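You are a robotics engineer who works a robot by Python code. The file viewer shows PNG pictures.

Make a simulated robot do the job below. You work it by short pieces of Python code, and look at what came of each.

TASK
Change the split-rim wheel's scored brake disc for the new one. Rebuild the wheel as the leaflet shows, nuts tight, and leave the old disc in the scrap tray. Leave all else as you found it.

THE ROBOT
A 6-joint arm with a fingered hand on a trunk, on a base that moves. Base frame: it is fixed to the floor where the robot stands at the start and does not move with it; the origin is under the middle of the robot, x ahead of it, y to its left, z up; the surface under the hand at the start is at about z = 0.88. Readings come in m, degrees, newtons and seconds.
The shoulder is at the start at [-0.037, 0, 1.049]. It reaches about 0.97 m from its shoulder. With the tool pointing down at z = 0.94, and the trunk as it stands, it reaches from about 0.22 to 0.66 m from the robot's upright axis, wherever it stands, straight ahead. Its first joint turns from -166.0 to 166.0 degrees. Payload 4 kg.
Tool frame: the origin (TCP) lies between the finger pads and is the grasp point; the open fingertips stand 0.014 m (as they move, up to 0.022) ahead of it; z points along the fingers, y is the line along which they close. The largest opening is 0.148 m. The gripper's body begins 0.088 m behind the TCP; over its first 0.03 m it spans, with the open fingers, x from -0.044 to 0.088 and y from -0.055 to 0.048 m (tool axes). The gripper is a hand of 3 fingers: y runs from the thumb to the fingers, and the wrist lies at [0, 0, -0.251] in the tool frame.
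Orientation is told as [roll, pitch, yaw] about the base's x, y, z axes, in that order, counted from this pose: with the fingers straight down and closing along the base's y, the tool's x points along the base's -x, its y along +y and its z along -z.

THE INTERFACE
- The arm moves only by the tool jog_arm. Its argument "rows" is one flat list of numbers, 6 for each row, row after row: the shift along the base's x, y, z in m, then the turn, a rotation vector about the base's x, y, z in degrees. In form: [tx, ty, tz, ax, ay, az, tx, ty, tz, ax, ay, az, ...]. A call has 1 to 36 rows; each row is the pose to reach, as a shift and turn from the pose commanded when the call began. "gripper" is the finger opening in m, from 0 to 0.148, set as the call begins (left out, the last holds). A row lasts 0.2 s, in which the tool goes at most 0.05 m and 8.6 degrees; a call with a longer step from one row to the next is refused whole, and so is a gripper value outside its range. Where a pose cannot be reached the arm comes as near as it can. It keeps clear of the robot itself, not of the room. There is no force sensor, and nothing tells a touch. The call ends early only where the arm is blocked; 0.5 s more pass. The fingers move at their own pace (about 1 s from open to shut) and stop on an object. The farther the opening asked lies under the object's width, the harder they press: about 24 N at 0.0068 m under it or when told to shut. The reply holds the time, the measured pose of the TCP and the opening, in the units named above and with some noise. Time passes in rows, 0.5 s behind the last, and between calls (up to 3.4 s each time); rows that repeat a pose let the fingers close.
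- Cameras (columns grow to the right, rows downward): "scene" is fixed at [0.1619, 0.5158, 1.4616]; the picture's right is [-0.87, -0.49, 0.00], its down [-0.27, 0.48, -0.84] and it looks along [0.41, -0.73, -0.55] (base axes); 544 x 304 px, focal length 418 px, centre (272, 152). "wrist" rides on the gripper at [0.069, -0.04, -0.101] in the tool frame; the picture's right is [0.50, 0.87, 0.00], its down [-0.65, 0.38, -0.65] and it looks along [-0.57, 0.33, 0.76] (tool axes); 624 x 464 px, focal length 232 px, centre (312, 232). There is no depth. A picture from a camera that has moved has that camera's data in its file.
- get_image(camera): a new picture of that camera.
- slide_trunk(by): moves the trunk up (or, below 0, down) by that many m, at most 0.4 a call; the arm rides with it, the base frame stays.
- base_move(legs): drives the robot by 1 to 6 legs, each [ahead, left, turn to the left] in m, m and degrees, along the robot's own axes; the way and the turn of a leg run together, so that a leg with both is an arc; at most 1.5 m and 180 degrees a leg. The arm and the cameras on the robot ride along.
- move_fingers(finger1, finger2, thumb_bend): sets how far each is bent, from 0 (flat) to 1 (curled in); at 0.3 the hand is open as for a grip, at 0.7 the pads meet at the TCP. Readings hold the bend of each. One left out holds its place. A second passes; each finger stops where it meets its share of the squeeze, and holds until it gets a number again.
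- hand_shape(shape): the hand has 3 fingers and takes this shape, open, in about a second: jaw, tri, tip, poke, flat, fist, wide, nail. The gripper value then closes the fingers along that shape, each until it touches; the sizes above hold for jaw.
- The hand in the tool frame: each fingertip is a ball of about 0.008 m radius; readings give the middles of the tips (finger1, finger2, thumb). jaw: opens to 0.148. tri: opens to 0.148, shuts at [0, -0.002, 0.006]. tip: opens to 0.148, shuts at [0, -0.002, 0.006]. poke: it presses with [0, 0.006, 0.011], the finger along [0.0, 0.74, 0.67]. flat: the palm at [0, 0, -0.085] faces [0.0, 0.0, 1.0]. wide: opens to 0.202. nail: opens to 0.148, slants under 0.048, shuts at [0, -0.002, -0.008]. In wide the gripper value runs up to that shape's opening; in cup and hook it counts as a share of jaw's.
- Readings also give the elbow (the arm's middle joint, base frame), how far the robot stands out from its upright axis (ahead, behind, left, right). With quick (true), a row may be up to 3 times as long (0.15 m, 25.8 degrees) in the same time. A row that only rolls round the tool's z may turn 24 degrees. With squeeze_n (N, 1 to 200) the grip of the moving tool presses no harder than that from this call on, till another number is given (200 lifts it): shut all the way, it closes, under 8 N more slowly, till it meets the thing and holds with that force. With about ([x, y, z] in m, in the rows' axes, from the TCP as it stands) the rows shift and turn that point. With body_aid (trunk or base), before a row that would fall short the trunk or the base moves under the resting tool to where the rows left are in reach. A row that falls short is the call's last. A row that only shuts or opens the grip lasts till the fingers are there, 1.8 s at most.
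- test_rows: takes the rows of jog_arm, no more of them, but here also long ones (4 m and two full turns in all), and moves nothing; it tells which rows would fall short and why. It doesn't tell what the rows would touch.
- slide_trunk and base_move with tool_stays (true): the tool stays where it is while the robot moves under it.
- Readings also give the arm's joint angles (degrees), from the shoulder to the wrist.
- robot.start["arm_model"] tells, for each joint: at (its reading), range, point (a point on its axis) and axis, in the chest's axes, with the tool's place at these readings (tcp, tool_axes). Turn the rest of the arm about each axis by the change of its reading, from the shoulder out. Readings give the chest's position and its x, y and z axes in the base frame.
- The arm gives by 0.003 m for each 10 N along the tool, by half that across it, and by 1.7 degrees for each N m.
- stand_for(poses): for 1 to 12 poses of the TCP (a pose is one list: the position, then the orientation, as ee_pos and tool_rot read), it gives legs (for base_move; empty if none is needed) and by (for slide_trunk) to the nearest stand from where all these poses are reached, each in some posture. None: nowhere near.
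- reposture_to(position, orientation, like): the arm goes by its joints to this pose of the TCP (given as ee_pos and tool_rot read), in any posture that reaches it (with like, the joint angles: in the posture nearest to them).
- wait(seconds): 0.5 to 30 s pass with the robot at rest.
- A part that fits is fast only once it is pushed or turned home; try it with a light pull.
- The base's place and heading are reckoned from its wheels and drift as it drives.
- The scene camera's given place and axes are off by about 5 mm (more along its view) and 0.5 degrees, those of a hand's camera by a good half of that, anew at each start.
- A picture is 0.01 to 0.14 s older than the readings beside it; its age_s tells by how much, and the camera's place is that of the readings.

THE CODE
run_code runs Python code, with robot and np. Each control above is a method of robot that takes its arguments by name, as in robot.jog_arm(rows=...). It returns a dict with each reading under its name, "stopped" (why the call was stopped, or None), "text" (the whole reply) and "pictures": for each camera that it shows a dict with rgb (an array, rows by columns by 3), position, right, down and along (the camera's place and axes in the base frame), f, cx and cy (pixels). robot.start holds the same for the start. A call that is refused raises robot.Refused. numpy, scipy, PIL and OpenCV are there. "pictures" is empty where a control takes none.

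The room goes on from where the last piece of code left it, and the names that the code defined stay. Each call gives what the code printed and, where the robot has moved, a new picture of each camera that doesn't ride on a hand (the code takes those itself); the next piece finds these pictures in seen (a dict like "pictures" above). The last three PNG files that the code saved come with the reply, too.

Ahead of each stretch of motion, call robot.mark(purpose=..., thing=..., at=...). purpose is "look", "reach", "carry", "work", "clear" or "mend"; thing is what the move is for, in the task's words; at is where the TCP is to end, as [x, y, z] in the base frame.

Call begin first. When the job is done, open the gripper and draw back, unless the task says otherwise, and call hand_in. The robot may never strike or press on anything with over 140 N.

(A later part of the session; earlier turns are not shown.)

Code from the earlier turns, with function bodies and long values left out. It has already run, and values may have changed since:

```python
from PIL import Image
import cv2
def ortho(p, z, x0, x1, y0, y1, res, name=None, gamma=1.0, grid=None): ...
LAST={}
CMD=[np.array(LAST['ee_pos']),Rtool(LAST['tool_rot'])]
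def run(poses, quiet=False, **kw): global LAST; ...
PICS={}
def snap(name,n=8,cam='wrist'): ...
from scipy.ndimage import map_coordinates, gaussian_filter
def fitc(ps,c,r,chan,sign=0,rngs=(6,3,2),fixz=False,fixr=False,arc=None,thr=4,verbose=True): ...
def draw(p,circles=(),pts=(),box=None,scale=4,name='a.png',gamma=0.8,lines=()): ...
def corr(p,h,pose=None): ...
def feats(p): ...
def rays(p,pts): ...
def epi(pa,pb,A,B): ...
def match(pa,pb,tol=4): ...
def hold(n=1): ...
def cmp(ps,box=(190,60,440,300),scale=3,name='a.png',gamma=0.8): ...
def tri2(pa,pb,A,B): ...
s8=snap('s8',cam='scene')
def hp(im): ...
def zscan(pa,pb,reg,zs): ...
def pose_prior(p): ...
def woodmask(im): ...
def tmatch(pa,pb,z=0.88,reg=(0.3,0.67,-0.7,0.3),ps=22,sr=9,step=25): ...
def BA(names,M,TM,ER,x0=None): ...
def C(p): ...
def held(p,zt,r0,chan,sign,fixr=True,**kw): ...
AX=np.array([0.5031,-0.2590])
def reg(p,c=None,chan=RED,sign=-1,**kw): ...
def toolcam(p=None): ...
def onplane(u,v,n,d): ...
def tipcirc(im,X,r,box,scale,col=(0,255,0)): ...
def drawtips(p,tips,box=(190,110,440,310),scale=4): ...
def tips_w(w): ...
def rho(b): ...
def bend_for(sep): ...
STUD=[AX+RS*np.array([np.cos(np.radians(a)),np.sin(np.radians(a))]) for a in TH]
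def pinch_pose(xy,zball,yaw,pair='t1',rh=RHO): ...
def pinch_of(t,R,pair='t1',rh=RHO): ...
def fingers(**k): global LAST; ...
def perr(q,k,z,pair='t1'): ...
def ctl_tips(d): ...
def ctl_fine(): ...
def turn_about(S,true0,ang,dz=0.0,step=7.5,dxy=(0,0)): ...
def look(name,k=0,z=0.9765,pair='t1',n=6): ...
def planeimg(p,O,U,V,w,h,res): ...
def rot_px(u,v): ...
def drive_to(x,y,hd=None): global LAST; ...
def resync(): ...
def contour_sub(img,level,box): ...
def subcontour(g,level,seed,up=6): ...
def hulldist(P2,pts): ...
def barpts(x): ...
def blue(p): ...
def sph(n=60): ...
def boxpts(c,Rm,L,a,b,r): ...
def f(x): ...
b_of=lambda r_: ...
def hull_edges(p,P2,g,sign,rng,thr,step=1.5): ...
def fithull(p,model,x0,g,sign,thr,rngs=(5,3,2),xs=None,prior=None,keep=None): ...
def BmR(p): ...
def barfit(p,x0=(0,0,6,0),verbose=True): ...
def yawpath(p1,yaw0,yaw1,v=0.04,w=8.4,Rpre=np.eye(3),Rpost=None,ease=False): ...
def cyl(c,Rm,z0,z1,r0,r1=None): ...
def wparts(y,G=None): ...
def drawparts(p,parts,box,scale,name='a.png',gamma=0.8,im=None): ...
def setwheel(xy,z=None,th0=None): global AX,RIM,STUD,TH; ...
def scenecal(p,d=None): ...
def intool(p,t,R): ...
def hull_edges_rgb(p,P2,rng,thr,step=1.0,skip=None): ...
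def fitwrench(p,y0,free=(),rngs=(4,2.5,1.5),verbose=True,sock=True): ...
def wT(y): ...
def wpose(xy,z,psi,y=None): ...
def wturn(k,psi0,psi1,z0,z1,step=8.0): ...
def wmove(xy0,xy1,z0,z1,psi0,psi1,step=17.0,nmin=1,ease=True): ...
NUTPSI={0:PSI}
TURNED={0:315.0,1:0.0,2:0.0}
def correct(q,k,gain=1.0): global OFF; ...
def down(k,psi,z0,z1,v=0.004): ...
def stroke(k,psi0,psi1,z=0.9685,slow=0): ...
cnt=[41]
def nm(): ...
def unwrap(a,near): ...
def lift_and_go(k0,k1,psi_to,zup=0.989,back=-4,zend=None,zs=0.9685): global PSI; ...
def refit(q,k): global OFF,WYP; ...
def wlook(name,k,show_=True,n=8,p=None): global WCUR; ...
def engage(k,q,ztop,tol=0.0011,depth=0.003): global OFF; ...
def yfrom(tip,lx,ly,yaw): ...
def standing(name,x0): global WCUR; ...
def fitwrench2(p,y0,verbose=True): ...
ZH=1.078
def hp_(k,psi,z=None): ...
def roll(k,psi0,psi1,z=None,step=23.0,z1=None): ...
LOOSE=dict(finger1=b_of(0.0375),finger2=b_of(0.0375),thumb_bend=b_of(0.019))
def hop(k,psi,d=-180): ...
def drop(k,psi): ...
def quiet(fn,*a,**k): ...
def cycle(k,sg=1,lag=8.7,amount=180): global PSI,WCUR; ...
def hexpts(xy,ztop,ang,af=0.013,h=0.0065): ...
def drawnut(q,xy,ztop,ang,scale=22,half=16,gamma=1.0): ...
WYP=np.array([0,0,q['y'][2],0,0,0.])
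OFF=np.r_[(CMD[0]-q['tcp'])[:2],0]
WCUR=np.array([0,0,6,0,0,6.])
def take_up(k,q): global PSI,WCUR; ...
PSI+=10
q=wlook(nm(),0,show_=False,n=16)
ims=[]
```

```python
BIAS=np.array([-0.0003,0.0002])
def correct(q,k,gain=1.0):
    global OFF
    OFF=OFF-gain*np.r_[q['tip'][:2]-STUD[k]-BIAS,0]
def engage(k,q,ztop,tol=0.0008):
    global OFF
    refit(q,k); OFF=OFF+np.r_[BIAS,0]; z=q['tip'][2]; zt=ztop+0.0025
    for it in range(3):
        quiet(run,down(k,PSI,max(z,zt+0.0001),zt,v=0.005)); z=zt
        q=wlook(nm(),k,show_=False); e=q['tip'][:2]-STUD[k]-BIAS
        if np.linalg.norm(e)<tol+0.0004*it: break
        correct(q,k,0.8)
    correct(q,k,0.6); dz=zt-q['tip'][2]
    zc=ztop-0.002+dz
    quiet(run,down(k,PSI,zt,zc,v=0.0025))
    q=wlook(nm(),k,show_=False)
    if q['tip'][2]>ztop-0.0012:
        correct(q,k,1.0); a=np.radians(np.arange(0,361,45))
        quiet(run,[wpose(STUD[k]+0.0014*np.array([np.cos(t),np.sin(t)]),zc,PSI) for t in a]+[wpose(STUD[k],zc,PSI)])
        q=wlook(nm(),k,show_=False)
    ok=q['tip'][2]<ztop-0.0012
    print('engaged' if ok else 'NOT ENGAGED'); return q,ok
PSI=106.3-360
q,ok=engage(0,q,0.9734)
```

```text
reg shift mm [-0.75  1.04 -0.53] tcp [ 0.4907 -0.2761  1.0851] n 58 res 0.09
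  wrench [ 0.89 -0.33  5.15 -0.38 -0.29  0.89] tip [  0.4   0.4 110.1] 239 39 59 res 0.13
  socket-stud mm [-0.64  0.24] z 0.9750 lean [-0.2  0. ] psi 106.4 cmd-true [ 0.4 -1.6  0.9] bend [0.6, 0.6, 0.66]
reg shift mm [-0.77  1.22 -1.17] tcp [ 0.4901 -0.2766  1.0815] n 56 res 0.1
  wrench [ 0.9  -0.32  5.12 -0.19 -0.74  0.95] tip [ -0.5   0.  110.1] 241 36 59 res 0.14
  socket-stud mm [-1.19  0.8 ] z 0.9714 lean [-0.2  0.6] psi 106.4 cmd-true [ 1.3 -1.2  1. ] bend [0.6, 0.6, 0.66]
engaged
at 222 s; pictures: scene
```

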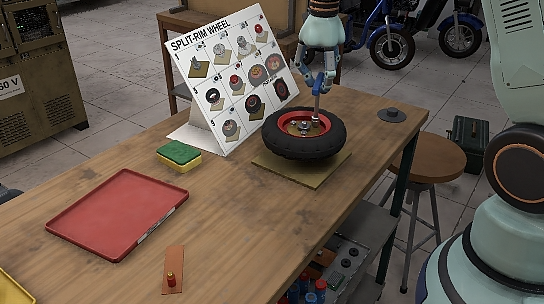

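```python
robot.mark(purpose='work',thing='wheel nut 1',at=[float(STUD[0][0]),float(STUD[0][1]),1.078])
def first_stroke(k,q,to=42):
    global PSI,WYP,OFF,WCUR
    WYP=np.array([0,0,q['y'][2],0,0,0.]); OFF=np.r_[(CMD[0]-q['tcp'])[:2],0]; a=PSI
    quiet(run,[hp_(k,PSI,ZH+0.002),hp_(k,PSI)]+roll(k,PSI,to)); PSI=to
    q=wlook(nm(),k,show_=False); b=unwrap(q['psi'],PSI); TURNED[k]+=b-a; print(TURNED,'lag',PSI-b)
    if abs(PSI-b)>2: quiet(run,[hp_(k,b)]); PSI=b
    quiet(fingers,**LOOSE); q['psi']=PSI; return q
def cycle(k,q,sg=1,amount=180,lag=8.0):
    """q: last look, hand astride the handle. Centre on it, hop back half a turn, drive. sg=+1 unscrews"""
    global PSI,WCUR
    b=unwrap(q['psi'],PSI); first=[hp_(k,b)] if abs(b-PSI)>1 else []; PSI=b
    quiet(run,first+hop(k,PSI,-180*sg)); PSI-=180*sg
    WCUR=np.array([0,0,29,0,0,0.]); q=quiet(wlook,nm(),k,show_=False,n=4); y=q['y']; a=unwrap(q['psi'],PSI)
    s1='above: bar %s yaw %.1f z %.4f'%(np.round(y[:2],1),y[5],q['tip'][2])
    if abs(y[1])>3.2 or abs(y[0])>6 or abs(y[5])>12: print('CHECK',s1); return None
    PSI=a; end=PSI+sg*(amount+lag); end=min(max(end,-272),48)
    quiet(run,drop(k,PSI)+roll(k,PSI,end)); PSI=end
    WCUR=np.array([0,0,6,0,0,8.*sg]); q=quiet(wlook,nm(),k,show_=False,n=4); y=q['y']; b=unwrap(q['psi'],PSI)
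    TURNED[k]+=b-a
    print(s1,'| end: bar',np.round(y[:3],1),'lag %.1f'%(PSI-b),'z %.4f'%q['tip'][2],'turned %.0f'%TURNED[k],'t',LAST['time_s'])
    return q
TURNED[0]+=5
q=first_stroke(0,q)
while q is not None and TURNED[0]<1750: q=cycle(0,q)
```

```text
reg shift mm [-0.91  0.91 -1.69] tcp [ 0.4932 -0.276   1.0772] n 50 res 0.09
  wrench [ 0.74 -0.3   5.36 -0.73  0.56  1.28] tip [  1.7   1.  110.3] 240 40 59 res 0.14
  socket-stud mm [-0.65  0.99] z 0.9668 lean [-1.1  0.3] psi 40.7 cmd-true [-0.4 -2.3  0.8] bend [0.6, 0.6, 0.66]
{0: np.float64(614.4279726974073), 1: np.float64(1086.388535623422), 2: np.float64(1218.1462091615438)} lag 1.2720273025927327
above: bar [-0.2 -2.2] yaw 1.7 z 0.9670 | end: bar [-1.5 -2.4  5.8] lag -2.4 z 0.9662 turned 805 t 233.0
above: bar [-0.5 -3. ] yaw 0.7 z 0.9669 | end: bar [ 2.5 -3.3  6.2] lag 6.5 z 0.9667 turned 977 t 239.4
above: bar [-0.3 -2.2] yaw -0.0 z 0.9668 | end: bar [ 2.3 -0.9  4.9] lag 1.0 z 0.9665 turned 1162 t 245.5
above: bar [-0.8 -1.6] yaw -0.4 z 0.9670 | end: bar [ 0.8 -4.4  5. ] lag 5.4 z 0.9667 turned 1337 t 251.4
above: bar [-0.3 -2.5] yaw -2.0 z 0.9669 | end: bar [ 4.6 -2.4  5.4] lag 10.2 z 0.9670 turned 1511 t 258.0
above: bar [-0.6 -2.4] yaw -0.8 z 0.9669 | end: bar [ 2.4 -2.8  5.6] lag 10.0 z 0.9669 turned 1689 t 264.1
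above: bar [-1.2 -2.6] yaw -0.3 z 0.9667 | end: bar [ 3.9 -2.6  4.9] lag 10.4 z 0.9667 turned 1866 t 269.9
at 270 s; pictures: scene
```

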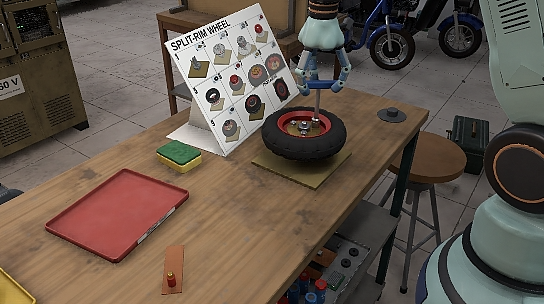

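```python
q=take_up(0,q); NUTPSI[0]=PSI-3
robot.mark(purpose='carry',thing='T-handle wrench',at=[0.50,-0.24,1.125])
r=run(down(0,PSI,0.967,0.999,v=0.007)+wmove(STUD[0],AX+[-0.012,0.045],0.999,1.01,PSI,PSI-60,step=12),quick=True,quiet=True); PSI-=60
q=wlook(nm(),2,n=20)
sx=snap('sx',24,cam='scene')
a=draw(s8,box=(284,112,324,136),scale=20,name=None,gamma=0.7); b=draw(sx,box=(284,112,324,136),scale=20,name=None,gamma=0.7); Image.fromarray(np.hstack([a,b])).save('c.png')
```

```text
reg shift mm [-0.47  1.29  0.03] tcp [ 0.493  -0.2777  1.0766] n 54 res 0.1
  wrench [ 1.07 -0.31  5.2  -1.21  0.16  0.13] tip [  1.4   1.9 110.2] 241 37 59 res 0.13
  socket-stud mm [-0.74  0.47] z 0.9664 lean [-0.8  1. ] psi 34.1 cmd-true [-0.2 -0.6  1.4] bend [0.6, 0.6, 0.67]
   err mm [ 0.5 -0.1  0.2] deg [-0.3  0.1 -0.1] w 0.0212
reg shift mm [-0.71  0.91 -1.  ] tcp [ 0.4977 -0.2069  1.1191] n 79 res 0.09
  wrench [ 1.06 -0.22  5.49 -2.3  -0.71 -0.14] tip [ -0.2   4.  110.4] 238 34 57 res 0.15
  socket-stud mm [ 3.15 19.27] z 1.0086 lean [1.2 0.4] psi -25.7 cmd-true [-0.2 -1.2  1.1] bend [0.6, 0.6, 0.67]
at 274 s; pictures: scene, a.png, c.png
```

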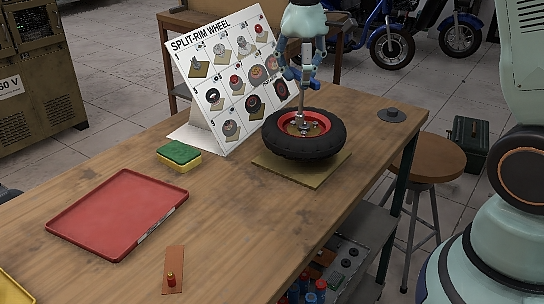

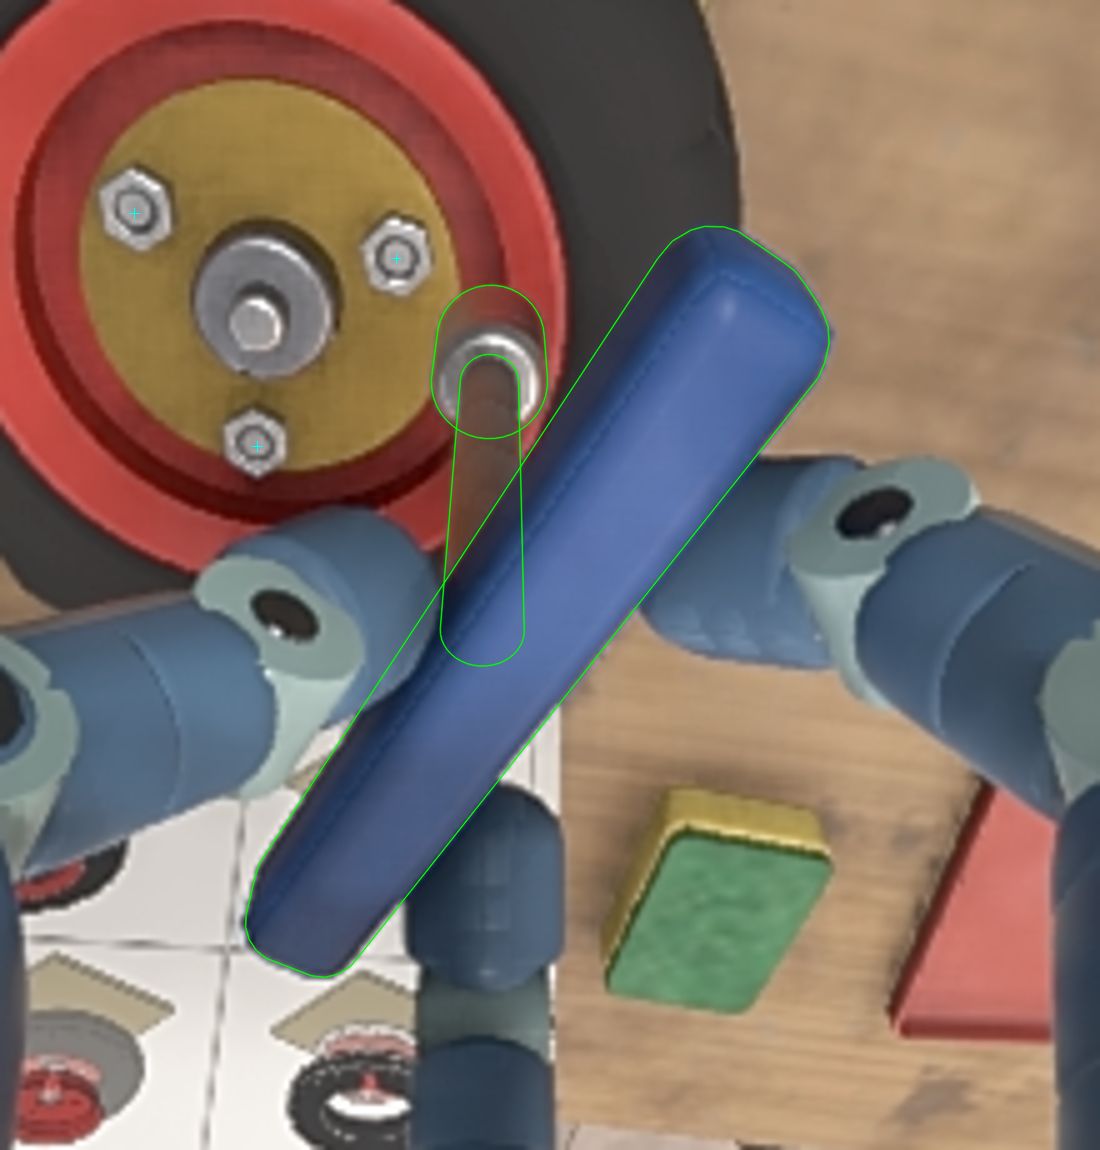

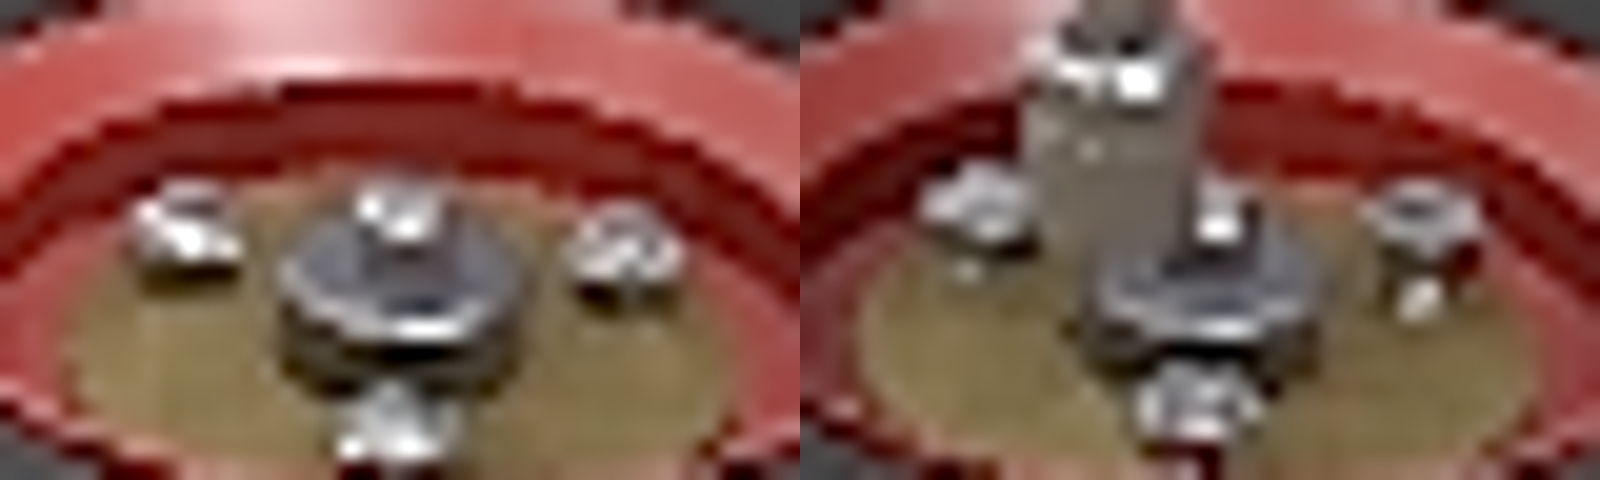

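```python
qn=q
def fitnut(q,xy,z0,a0,h=0.0052,freexy=False):
    g=gaussian_filter(q['rgb'].astype(float)[...,2],0.4)
    x=np.array([z0*1000,a0,0,0,12.8])
    def model(y,top=False):
        P=hexpts(xy+y[2:4]*1e-3,y[0]*1e-3,y[1],af=y[4]*1e-3,h=h); return P[:6] if top else P
    best=None
    for a in np.arange(0,60,6):
        x0=x.copy(); x0[1]=a
        y,e,res=fithull(q,lambda y:model(y,True),x0,q['rgb'].astype(float)[...,2],-1,10,rngs=(2,1.5),prior=lambda y:np.r_[y[2:4]/(3 if freexy else 0.02)])
        sc=res+1.0/len(e)
        if best is None or sc<best[0]: best=(sc,y,len(e),res)
    return best
ims=[]
for k in range(3):
    b=fitnut(qn,STUD[k],0.977,0); print(k,np.round(b[1],2),b[2],round(b[3],2),'expected',round(972.2+1.25*TURNED[k]/360,2))
    xs,_=fitc([qn],np.r_[STUD[k],0.977],0.003,(0,0,1),-1,rngs=(1.5,1.2),fixz=True,thr=3,verbose=False); print('   stud top at',np.round((xs[:2]-STUD[k])*1000,2),round(xs[3]*1000,2),'view dir',np.round((STUD[k]-qn['position'][:2])/(qn['position'][2]-0.977),2))
    ims.append(np.vstack(drawnut(qn,STUD[k],b[1][0]*1e-3,b[1][1],scale=20,half=13)))
Image.fromarray(np.hstack(ims)).save('a.png')
```

```text
0 [975.08  64.62  -0.    -0.    13.34] 33 0.09 expected 978.68
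   stud top at [-0.79  0.24] 2.74 view dir [ 0.29 -0.27]
1 [976.46   3.3   -0.    -0.    13.84] 28 0.2 expected 975.97
   stud top at [-0.41 -0.35] 2.38 view dir [ 0.49 -0.18]
2 [976.91  18.02   0.     0.    13.02] 31 0.1 expected 976.43
   stud top at [-0.16  0.09] 2.6 view dir [ 0.31 -0.05]
at 274 s; pictures: a.png
```

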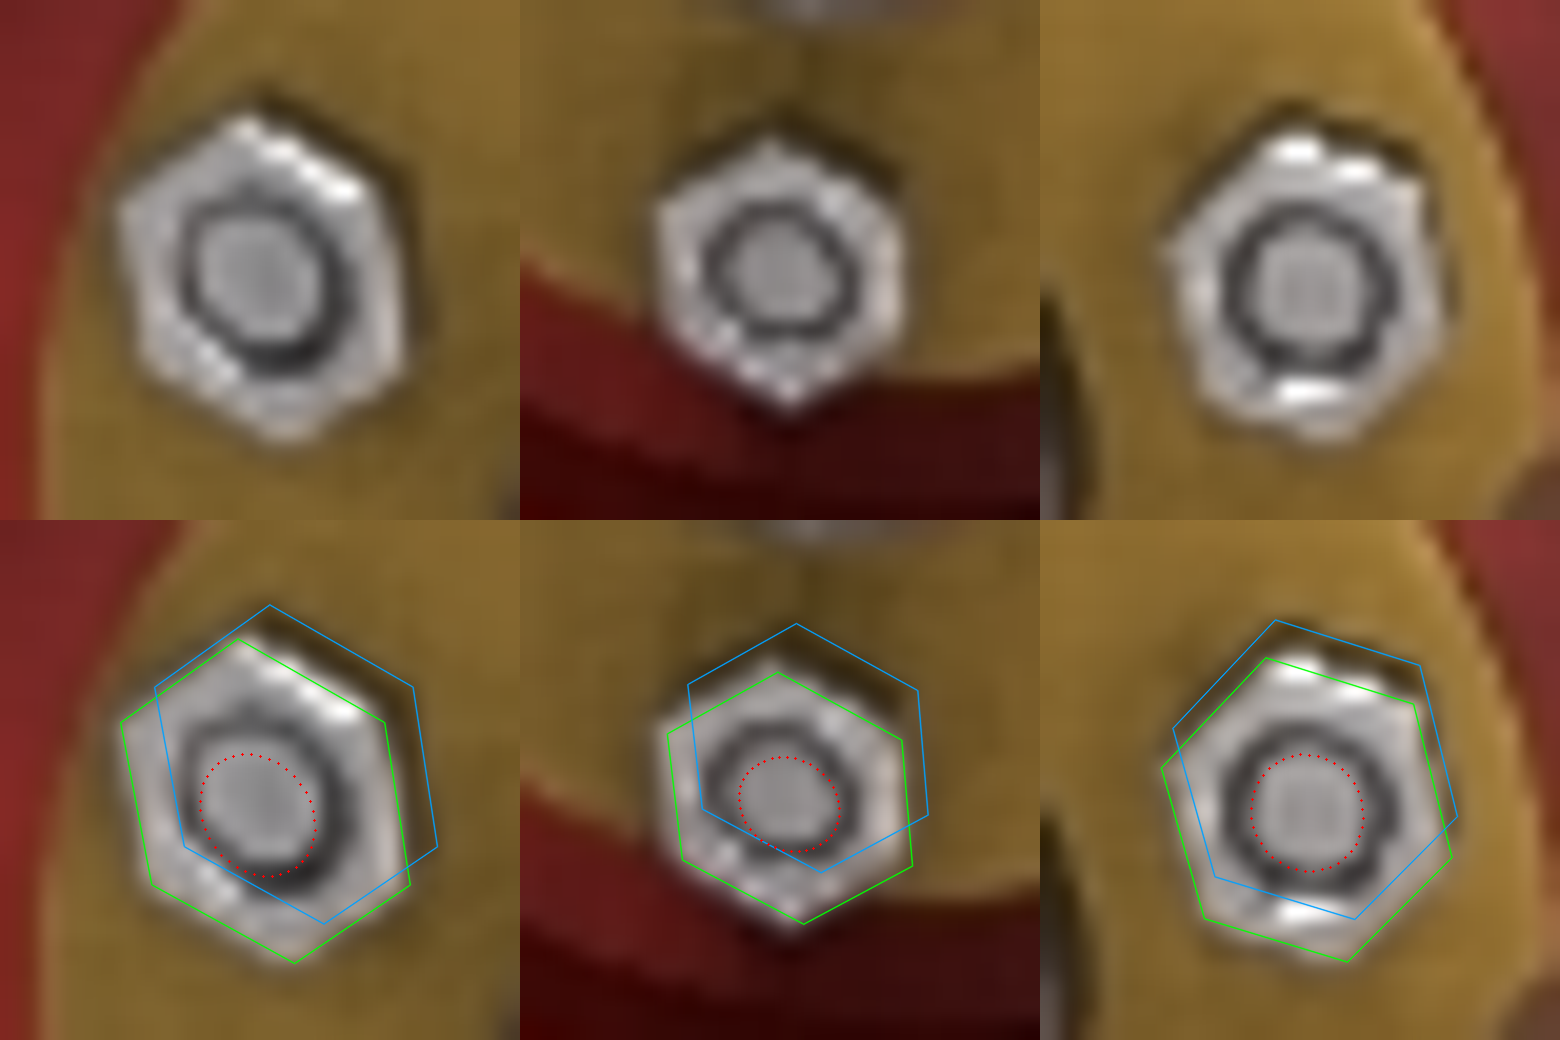

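```python
def engage_next(k0,k1,to,ztop,z0=0.967,xy0=None):
    global PSI
    xy0=STUD[k0] if xy0 is None else xy0
    ps=(down(k0,PSI,z0,0.998,v=0.007) if z0<0.99 else [])+wmove(xy0,STUD[k1],max(0.998,z0),0.997,PSI,to,step=22)+down(k1,to,0.997,0.984,v=0.007)
    quiet(run,ps,quick=True); PSI=to
    q=wlook(nm(),k1,show_=False)
    return engage(k1,q,ztop)
refit(qn,2); NUTPSI[2]=47.5; NUTPSI[1]=33.0
robot.mark(purpose='carry',thing='T-handle wrench onto nut 3',at=[float(STUD[2][0]),float(STUD[2][1]),1.078])
q,ok=engage_next(None,2,NUTPSI[2]-300,0.9764,z0=1.01,xy0=AX+[-0.012,0.045])
assert ok
robot.mark(purpose='work',thing='wheel nut 3',at=[float(STUD[2][0]),float(STUD[2][1]),1.078])
q=first_stroke(2,q)
while q is not None and TURNED[2]<1640: q=cycle(2,q)
```

```text
reg shift mm [-0.79  1.12 -0.84] tcp [ 0.4942 -0.2249  1.0936] n 75 res 0.09
  wrench [ 0.73  0.06  6.62 -2.76 -2.03  0.59] tip [ -3.    5.1 111.4] 238 26 51 res 0.15
  socket-stud mm [-2.63  1.58] z 0.9821 lean [-0.8  1.1] psi 107.1 cmd-true [ 0.6 -0.6  0.8] bend [0.6, 0.6, 0.67]
reg shift mm [-0.39  0.26 -0.34] tcp [ 0.495  -0.2235  1.0894] n 76 res 0.08
  wrench [ 0.65  0.19  6.87 -2.78 -2.23  0.71] tip [ -3.5   5.3 111.7] 238 26 52 res 0.14
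  socket-stud mm [-1.    1.28] z 0.9776 lean [-0.3  0.2] psi 107.4 cmd-true [ 0.5 -1.4  1. ] bend [0.6, 0.6, 0.67]
reg shift mm [-0.92  0.39 -0.14] tcp [ 0.496  -0.225   1.0901] n 76 res 0.08
  wrench [ 0.56  0.3   7.11 -2.56 -2.48  0.84] tip [ -4.    5.  111.9] 238 27 50 res 0.14
  socket-stud mm [0.29 0.14] z 0.9780 lean [-0.1  0.4] psi 107.3 cmd-true [ 0.  -0.7  0.4] bend [0.6, 0.6, 0.67]
reg shift mm [-0.49  0.5  -0.77] tcp [ 0.4951 -0.2249  1.0872] n 76 res 0.09
  wrench [ 0.54  0.35  7.03 -2.85 -2.81  0.96] tip [ -4.6   5.5 111.8] 238 24 55 res 0.15
  socket-stud mm [-1.37  0.7 ] z 0.9752 lean [-0.5  0.6] psi 107.1 cmd-true [ 0.6 -0.8 -0.3] bend [0.6, 0.61, 0.67]
reg shift mm [-0.45  0.64  0.12] tcp [ 0.4961 -0.2253  1.087 ] n 77 res 0.09
  wrench [ 0.51  0.3   6.95 -3.26 -3.17  0.99] tip [ -5.3   6.2 111.6] 241 23 53 res 0.14
  socket-stud mm [-1.35  0.85] z 0.9751 lean [-1.1  0.9] psi 107.2 cmd-true [ 0.7 -0.9 -0.1] bend [0.6, 0.61, 0.67]
engaged
reg shift mm [-0.31  1.37 -0.85] tcp [ 0.4948 -0.225   1.0769] n 66 res 0.08
  wrench [ 2.22 -1.06 -3.19 -0.39 -1.37  1.41] tip [ -0.3  -0.4 101.8] 270 35 60 res 0.13
  socket-stud mm [-0.72  0.4 ] z 0.9751 lean [0.6 1.3] psi 40.5 cmd-true [ 1.6 -1.2  1.1] bend [0.63, 0.66, 0.67]
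{0: np.float64(1866.1964203666673), 1: np.float64(1086.388535623422), 2: np.float64(1511.1373703760823)} lag 1.508838785461279
above: bar [-0.1 -1.4] yaw 1.0 z 0.9664 | end: bar [ 1.2 -3.3  5.3] lag 10.9 z 0.9670 turned 1687 t 292.8
at 293 s; pictures: scene
```

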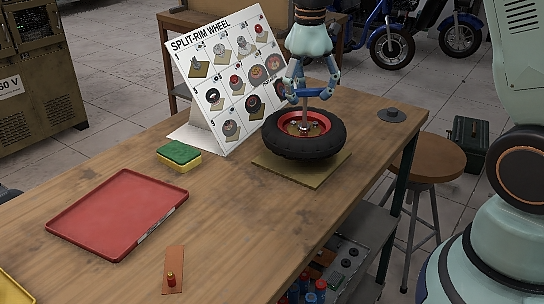

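```python
names=['snap','nm','C','toolcam','pose_prior','reg','run','go','go2','path','hold','yawpath','turn_about','fingers','drive_to','resync','wlook','refit','correct','wpose','down','wturn','wmove','engage','engage_next','first_stroke','cycle','take_up','hp_','roll','hop','drop','setwheel','RY','b_of']
from PIL import Image
p=snap(nm(),4)
Image.fromarray(np.clip(p['rgb'],0,255).astype(np.uint8)).resize((1248,928),Image.LANCZOS).save('cur.png')
ps=snap(nm(),4,'scene')
Image.fromarray(np.clip(ps['rgb'],0,255).astype(np.uint8)).resize((1632,912),Image.LANCZOS).save('curs.png')
print(LAST['text'])
```

```text
time_s: 292.8
ee_pos: [0.4981, -0.2265, 1.0771]
tool_rot: [0.1, -0.1, 48.3]
gripper_width: 0.0355
shape: fingers
bend: [0.54, 0.54, 0.64]
fingertips: [[0.0317, 0.0191, 0.0064], [-0.0317, 0.019, 0.0047], [-0.0001, -0.02, 0.006]]
joint angles: [22.1, 13.9, 0.0, 105.2, 2.8, 55.7, -161.5]
elbow: [0.215, -0.1092, 1.4916]
joints allow a turn about the tool's z of: [330.0, -10.0]
trunk travel left (down, up): [-0.299, 0.018]
robot x, y, heading: [0.0755, -0.0615, 0.4]
stands out: [0.475, 0.26, 0.352, 0.275]
chest position: [0.0324, -0.0618, 1.1552]
chest axes: [[0.9949, 0.0066, -0.1007], [-0.0067, 1.0, 0.0], [0.1007, 0.0007, 0.9949]]
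at 293 s; pictures: cur.png, curs.png
```

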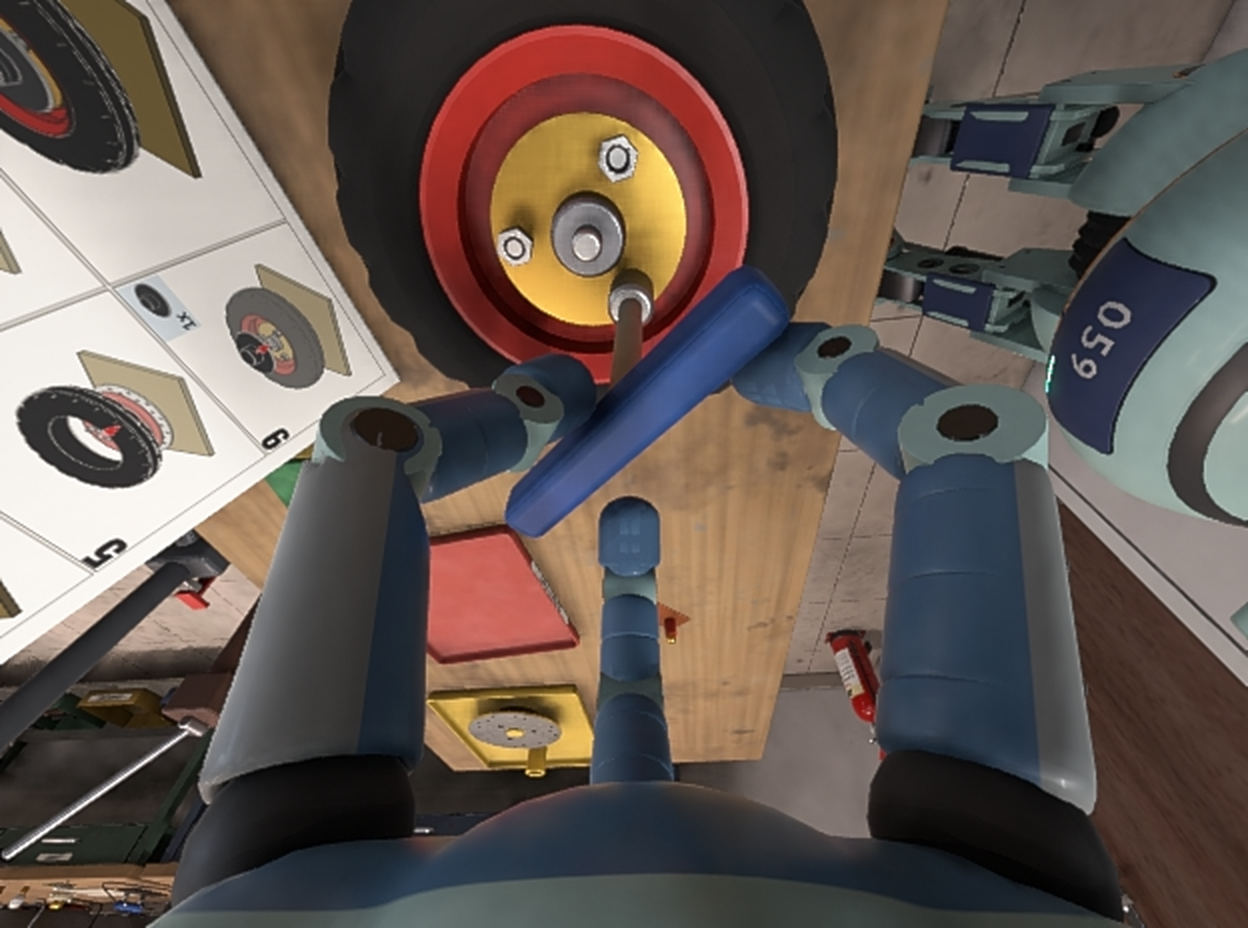

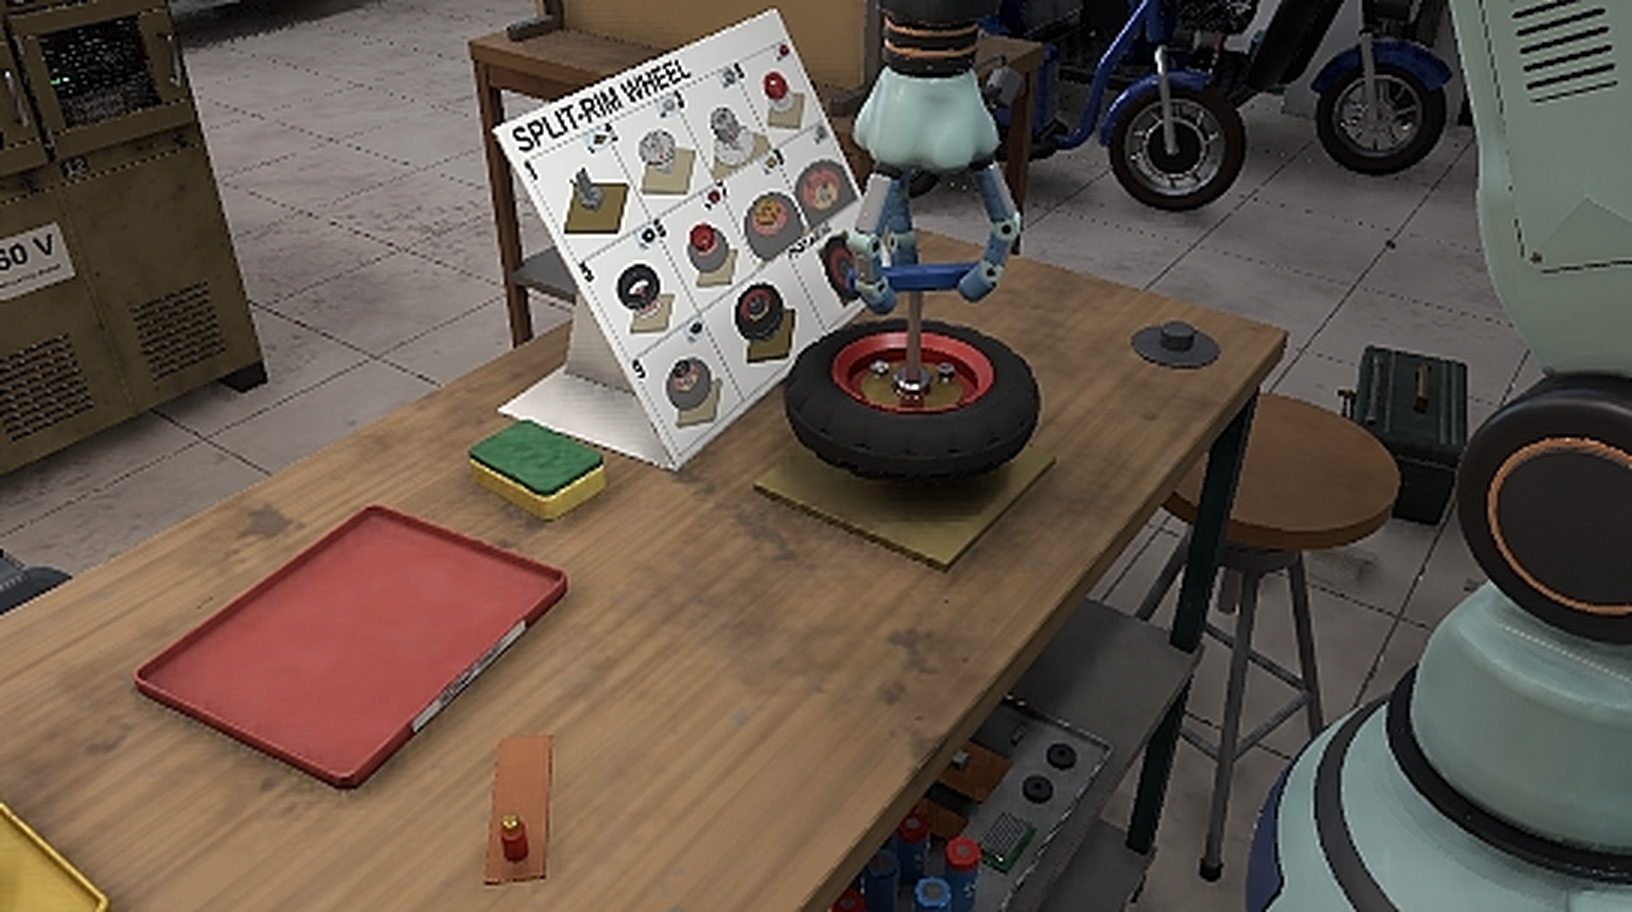

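```python
robot.mark(purpose='work',thing='nut',at=[float(STUD[2][0]),float(STUD[2][1]),1.078])
for i in range(2):
    q2=cycle(2,q)
    if q2 is None: break
    q=q2
print(PSI,q['psi'])
q=wlook(nm(),2)
```

```text
above: bar [-0.8 -0.4] yaw 1.7 z 0.9663 | end: bar [ 1.2 -3.4  6.3] lag 11.0 z 0.9670 turned 1864 t 298.7
above: bar [ 0.4 -1.5] yaw 0.3 z 0.9665 | end: bar [ 0.7 -3.4  6. ] lag 10.8 z 0.9670 turned 2042 t 304.8
40.138568051451415 29.37732741951145
reg shift mm [-0.21  0.36 -0.55] tcp [ 0.4958 -0.2251  1.0779] n 68 res 0.09
  wrench [ 0.73 -3.35  5.99 -1.79 -0.09 11.23] tip [  0.2  -0.1 110.9] 244 41 58 res 0.14
  socket-stud mm [-0.14  0.06] z 0.9670 lean [-1.   1.6] psi 29.4 cmd-true [ 0.6 -1.1  0.1] bend [0.54, 0.54, 0.64]
at 305 s; pictures: scene, a.png
```

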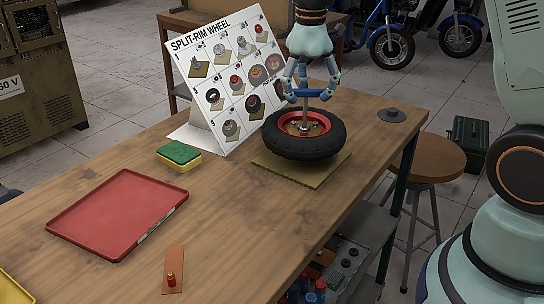

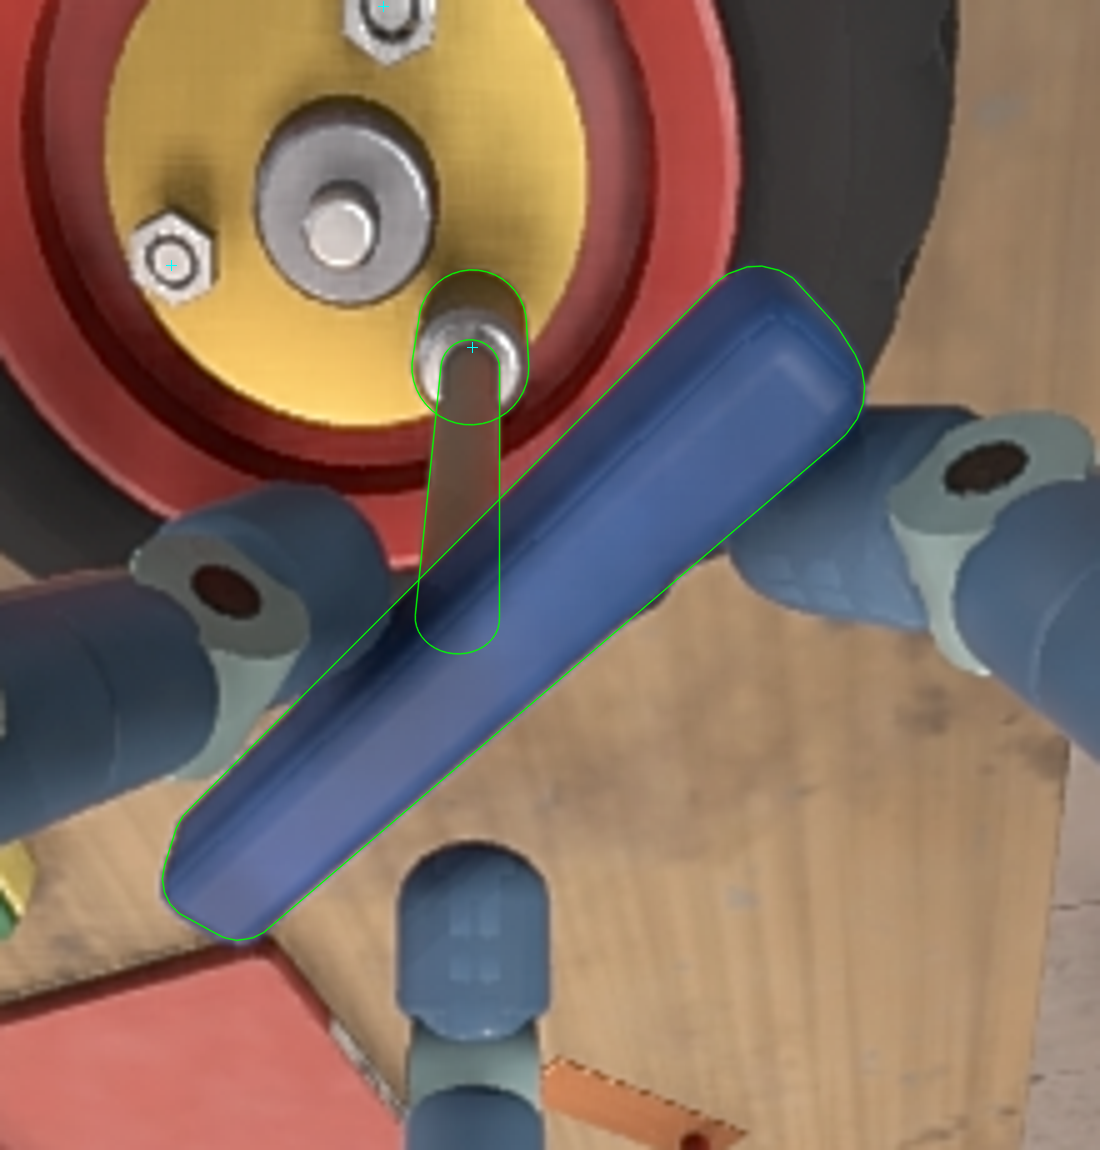

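```python
ims=[]
for k in (0,1):
    b=fitnut(q,STUD[k],0.976,0,freexy=True); print(k,b)
    y=b[1]; a,b_=drawnut(q,STUD[k]+y[2:4]*1e-3,y[0]*1e-3,y[1],scale=16); ims.append(np.hstack([a,b_]))
Image.fromarray(np.vstack(ims)).save('n.png')
```

```text
0 (np.float64(0.1832229874509431), array([978.036827  ,  63.59163896,  -0.76217494,   0.51523989,  12.64509512]), 45, np.float64(0.16100076522872087))
1 (np.float64(0.2114054754696067), array([975.16264754,   6.42239644,   0.18043884,  -0.28358147,  13.00299913]), 37, np.float64(0.18437844844257967))
at 305 s; pictures: n.png
```

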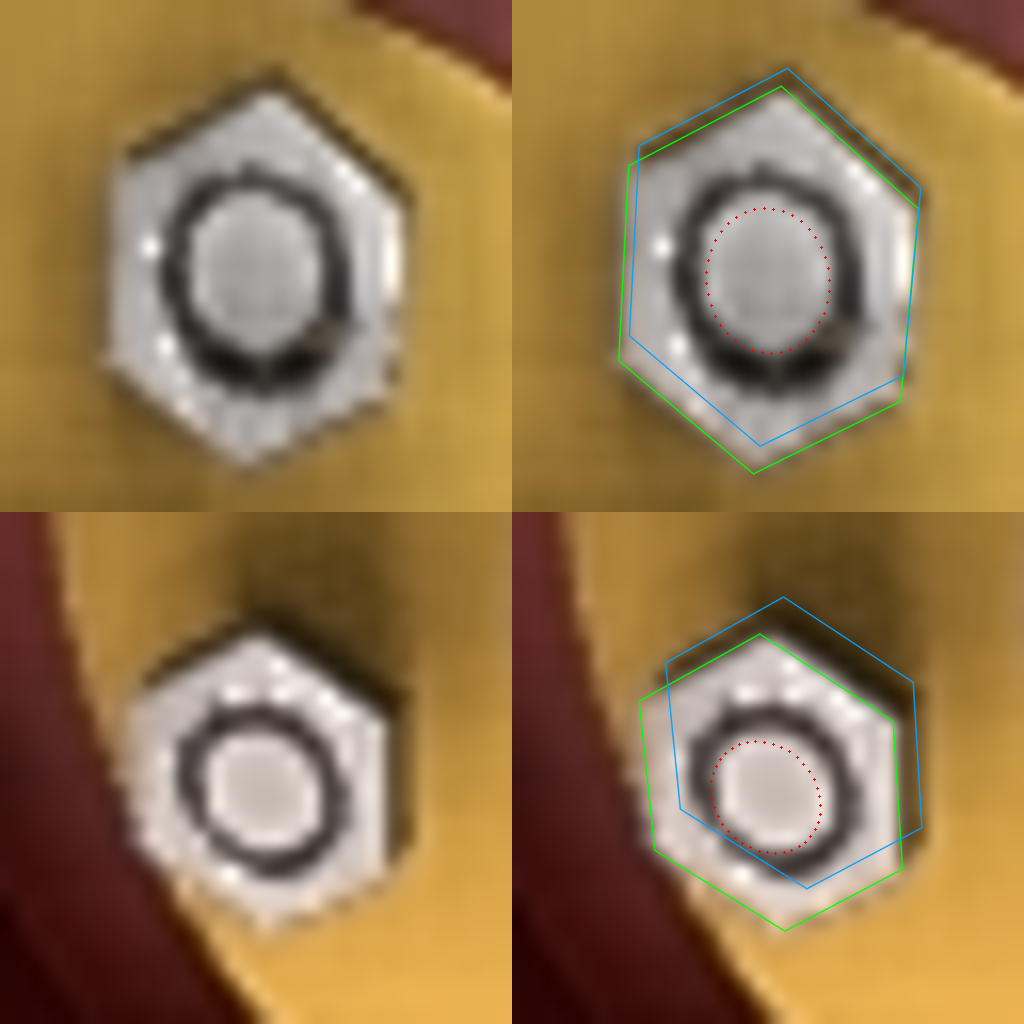

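```python
robot.mark(purpose='carry',thing='wrench',at=[float(STUD[1][0]),float(STUD[1][1]),1.08])
q=take_up(2,q)
q,ok=engage_next(2,1,-265,0.975)
q=wlook(nm(),1)
```

```text
reg shift mm [-0.08  0.74 -0.53] tcp [ 0.4962 -0.2252  1.0775] n 63 res 0.09
  wrench [ 0.55 -0.39  5.66 -0.23  0.09 -0.5 ] tip [  0.7   0.  110.7] 237 39 60 res 0.14
  socket-stud mm [-0.08 -0.18] z 0.9668 lean [-0.2  0.2] psi 29.8 cmd-true [ 0.1 -1.   0.5] bend [0.6, 0.59, 0.67]
reg shift mm [0.05 0.75 0.13] tcp [ 0.5377 -0.2536  1.0929] n 63 res 0.09
  wrench [ 0.31 -0.23  6.56  0.14  0.16 -1.29] tip [  0.6  -0.5 111.6] 236 38 60 res 0.16
  socket-stud mm [0.3  0.95] z 0.9813 lean [0.4 0. ] psi 96.0 cmd-true [ 0.4 -1.6  1.8] bend [0.6, 0.6, 0.67]
reg shift mm [-0.2   1.14 -0.52] tcp [ 0.5385 -0.2545  1.0876] n 63 res 0.1
  wrench [ 0.41 -0.29  6.42  0.12  0.16 -1.28] tip [  0.7  -0.5 111.4] 237 40 59 res 0.16
  socket-stud mm [ 0.55 -0.29] z 0.9761 lean [ 0.1 -0.1] psi 95.0 cmd-true [-0.1 -1.4  1.5] bend [0.6, 0.6, 0.67]
reg shift mm [-0.14  0.21 -0.78] tcp [ 0.5359 -0.254   1.0868] n 63 res 0.1
  wrench [ 0.36 -0.18  6.66  0.43  0.24 -1.29] tip [  0.8  -1.  111.7] 235 41 59 res 0.18
  socket-stud mm [-1.56  0.25] z 0.9752 lean [ 0.5 -0.1] psi 95.1 cmd-true [ 1.8 -1.5  2.2] bend [0.6, 0.6, 0.67]
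reg shift mm [-0.15  0.72 -0.58] tcp [ 0.5375 -0.2544  1.0876] n 64 res 0.09
  wrench [ 0.4  -0.3   6.42  0.12  0.19 -1.3 ] tip [  0.8  -0.5 111.4] 236 38 60 res 0.15
  socket-stud mm [-0.31 -0.27] z 0.9762 lean [ 0.2 -0.2] psi 95.1 cmd-true [ 1.2 -1.2  1.4] bend [0.6, 0.6, 0.67]
reg shift mm [-0.36  1.33 -0.21] tcp [ 0.537  -0.2535  1.0847] n 64 res 0.1
  wrench [ 0.34 -0.22  6.56  0.32  0.47 -1.32] tip [  1.2  -0.8 111.6] 235 40 59 res 0.17
  socket-stud mm [-0.6   0.29] z 0.9732 lean [ 0.3 -0.4] psi 95.1 cmd-true [ 1.7 -1.8  1.1] bend [0.6, 0.6, 0.67]
engaged
reg shift mm [-0.36  1.33 -0.2 ] tcp [ 0.537  -0.2535  1.0847] n 65 res 0.09
  wrench [ 0.33 -0.21  6.6   0.32  0.46 -1.32] tip [  1.2  -0.8 111.6] 235 41 59 res 0.16
  socket-stud mm [-0.6   0.31] z 0.9731 lean [ 0.3 -0.4] psi 95.1 cmd-true [ 1.7 -1.8  1.1] bend [0.6, 0.6, 0.67]
at 314 s; pictures: scene, a.png
```

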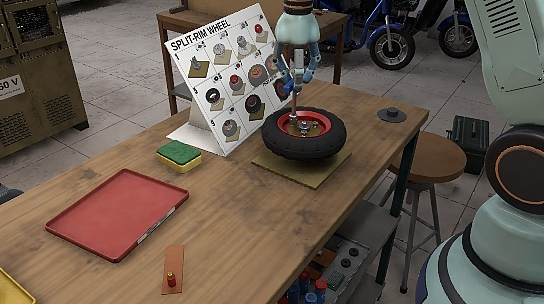

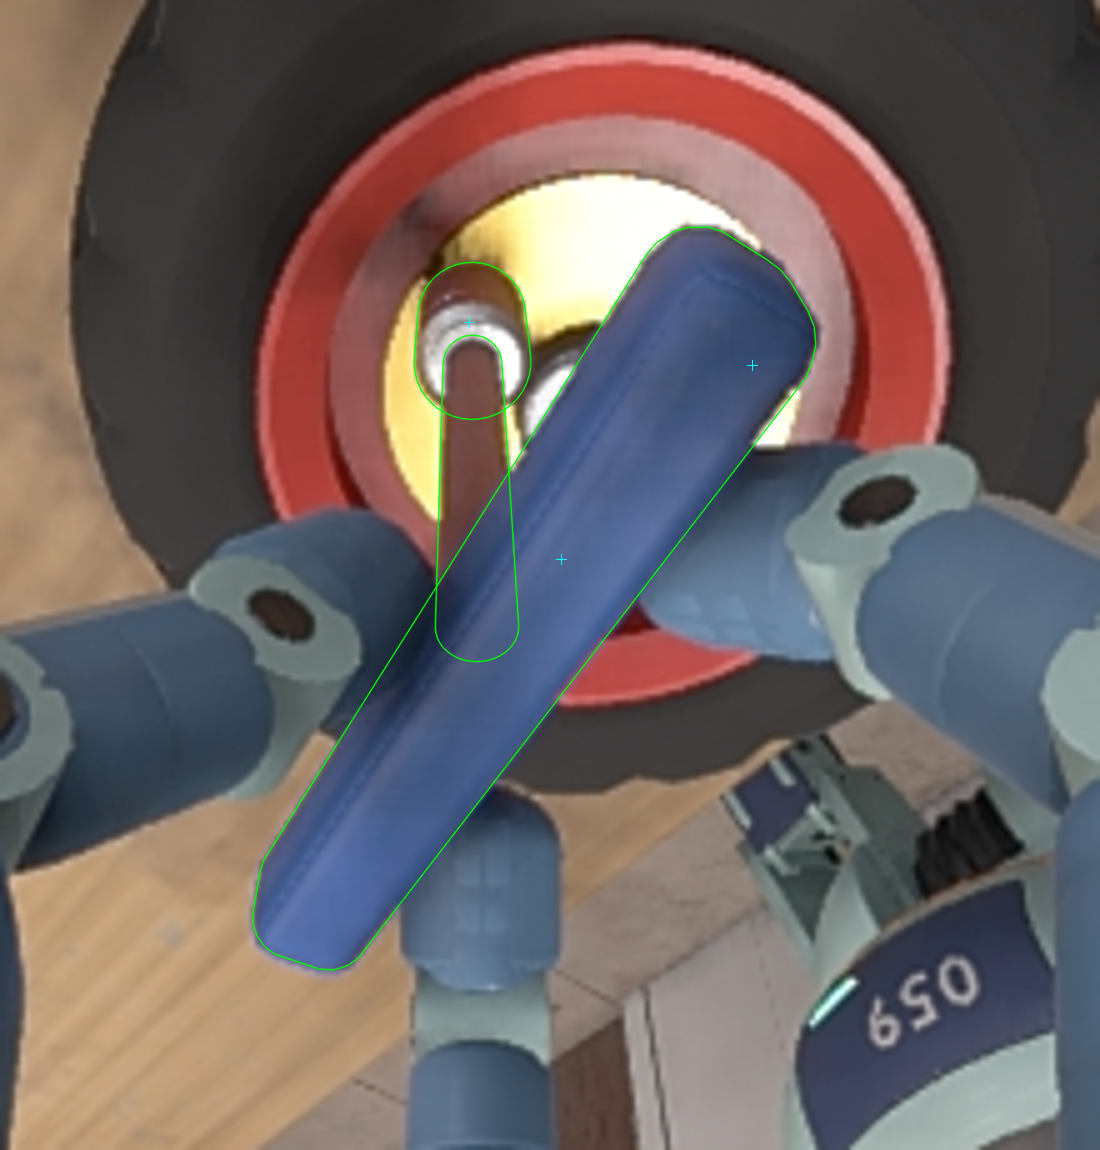

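```python
robot.mark(purpose='work',thing='nut',at=[float(STUD[1][0]),float(STUD[1][1]),1.078])
quiet(run,[(CMD[0]+[0.0003,-0.0002,-0.0015],CMD[1]),(CMD[0]+[0.0003,-0.0002,-0.003],CMD[1])])
q=wlook(nm(),1,show_=False)
if q['tip'][2]<0.9715 and q['y'][2]>5:
    q=first_stroke(1,q)
    for i in range(2):
        q2=cycle(1,q)
        if q2 is None: break
        q=q2
    print(TURNED)
q=wlook(nm(),1)
```

```text
reg shift mm [-0.48  0.37 -0.81] tcp [ 0.538  -0.2547  1.0819] n 66 res 0.09
  wrench [ 0.58 -0.41  6.23 -0.22 -0.18 -1.32] tip [  0.3   0.  111.2] 238 38 59 res 0.16
  socket-stud mm [-0.48 -0.05] z 0.9707 lean [-0.2  0.2] psi 95.1 cmd-true [ 1.  -0.8  0.9] bend [0.6, 0.6, 0.67]
reg shift mm [ 0.09  0.42 -0.28] tcp [ 0.5401 -0.2542  1.0778] n 69 res 0.08
  wrench [ 0.62 -0.43  5.83 -0.35  0.64 -1.02] tip [  1.8   0.2 110.8] 238 38 59 res 0.14
  socket-stud mm [-0.14 -0.23] z 0.9670 lean [-0.9 -0.1] psi 43.3 cmd-true [-0.6 -1.4  0.2] bend [0.6, 0.6, 0.67]
{0: np.float64(1866.1964203666673), 1: np.float64(1394.6457266964308), 2: np.float64(2041.7066822051165)} lag -1.2571910730087552
above: bar [-0.5 -0.4] yaw -0.8 z 0.9665 | end: bar [-0.1 -3.2  5.2] lag 9.6 z 0.9668 turned 1570 t 325.1
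above: bar [-2.  -1.2] yaw -0.1 z 0.9667 | end: bar [ 0.4 -3.3  5.4] lag 9.9 z 0.9668 turned 1748 t 331.0
{0: np.float64(1866.1964203666673), 1: np.float64(1748.4028828845512), 2: np.float64(2041.7066822051165)}
reg shift mm [-0.41  0.52 -0.12] tcp [ 0.54   -0.2533  1.0772] n 70 res 0.08
  wrench [ 0.43 -3.29  5.43 -1.61  1.61 10.3 ] tip [  3.1  -0.1 110.3] 242 45 60 res 0.14
  socket-stud mm [-0.73 -0.6 ] z 0.9668 lean [-2.4  0.3] psi 36.3 cmd-true [-0.5 -2.2  0.8] bend [0.54, 0.54, 0.64]
at 331 s; pictures: scene, a.png
```

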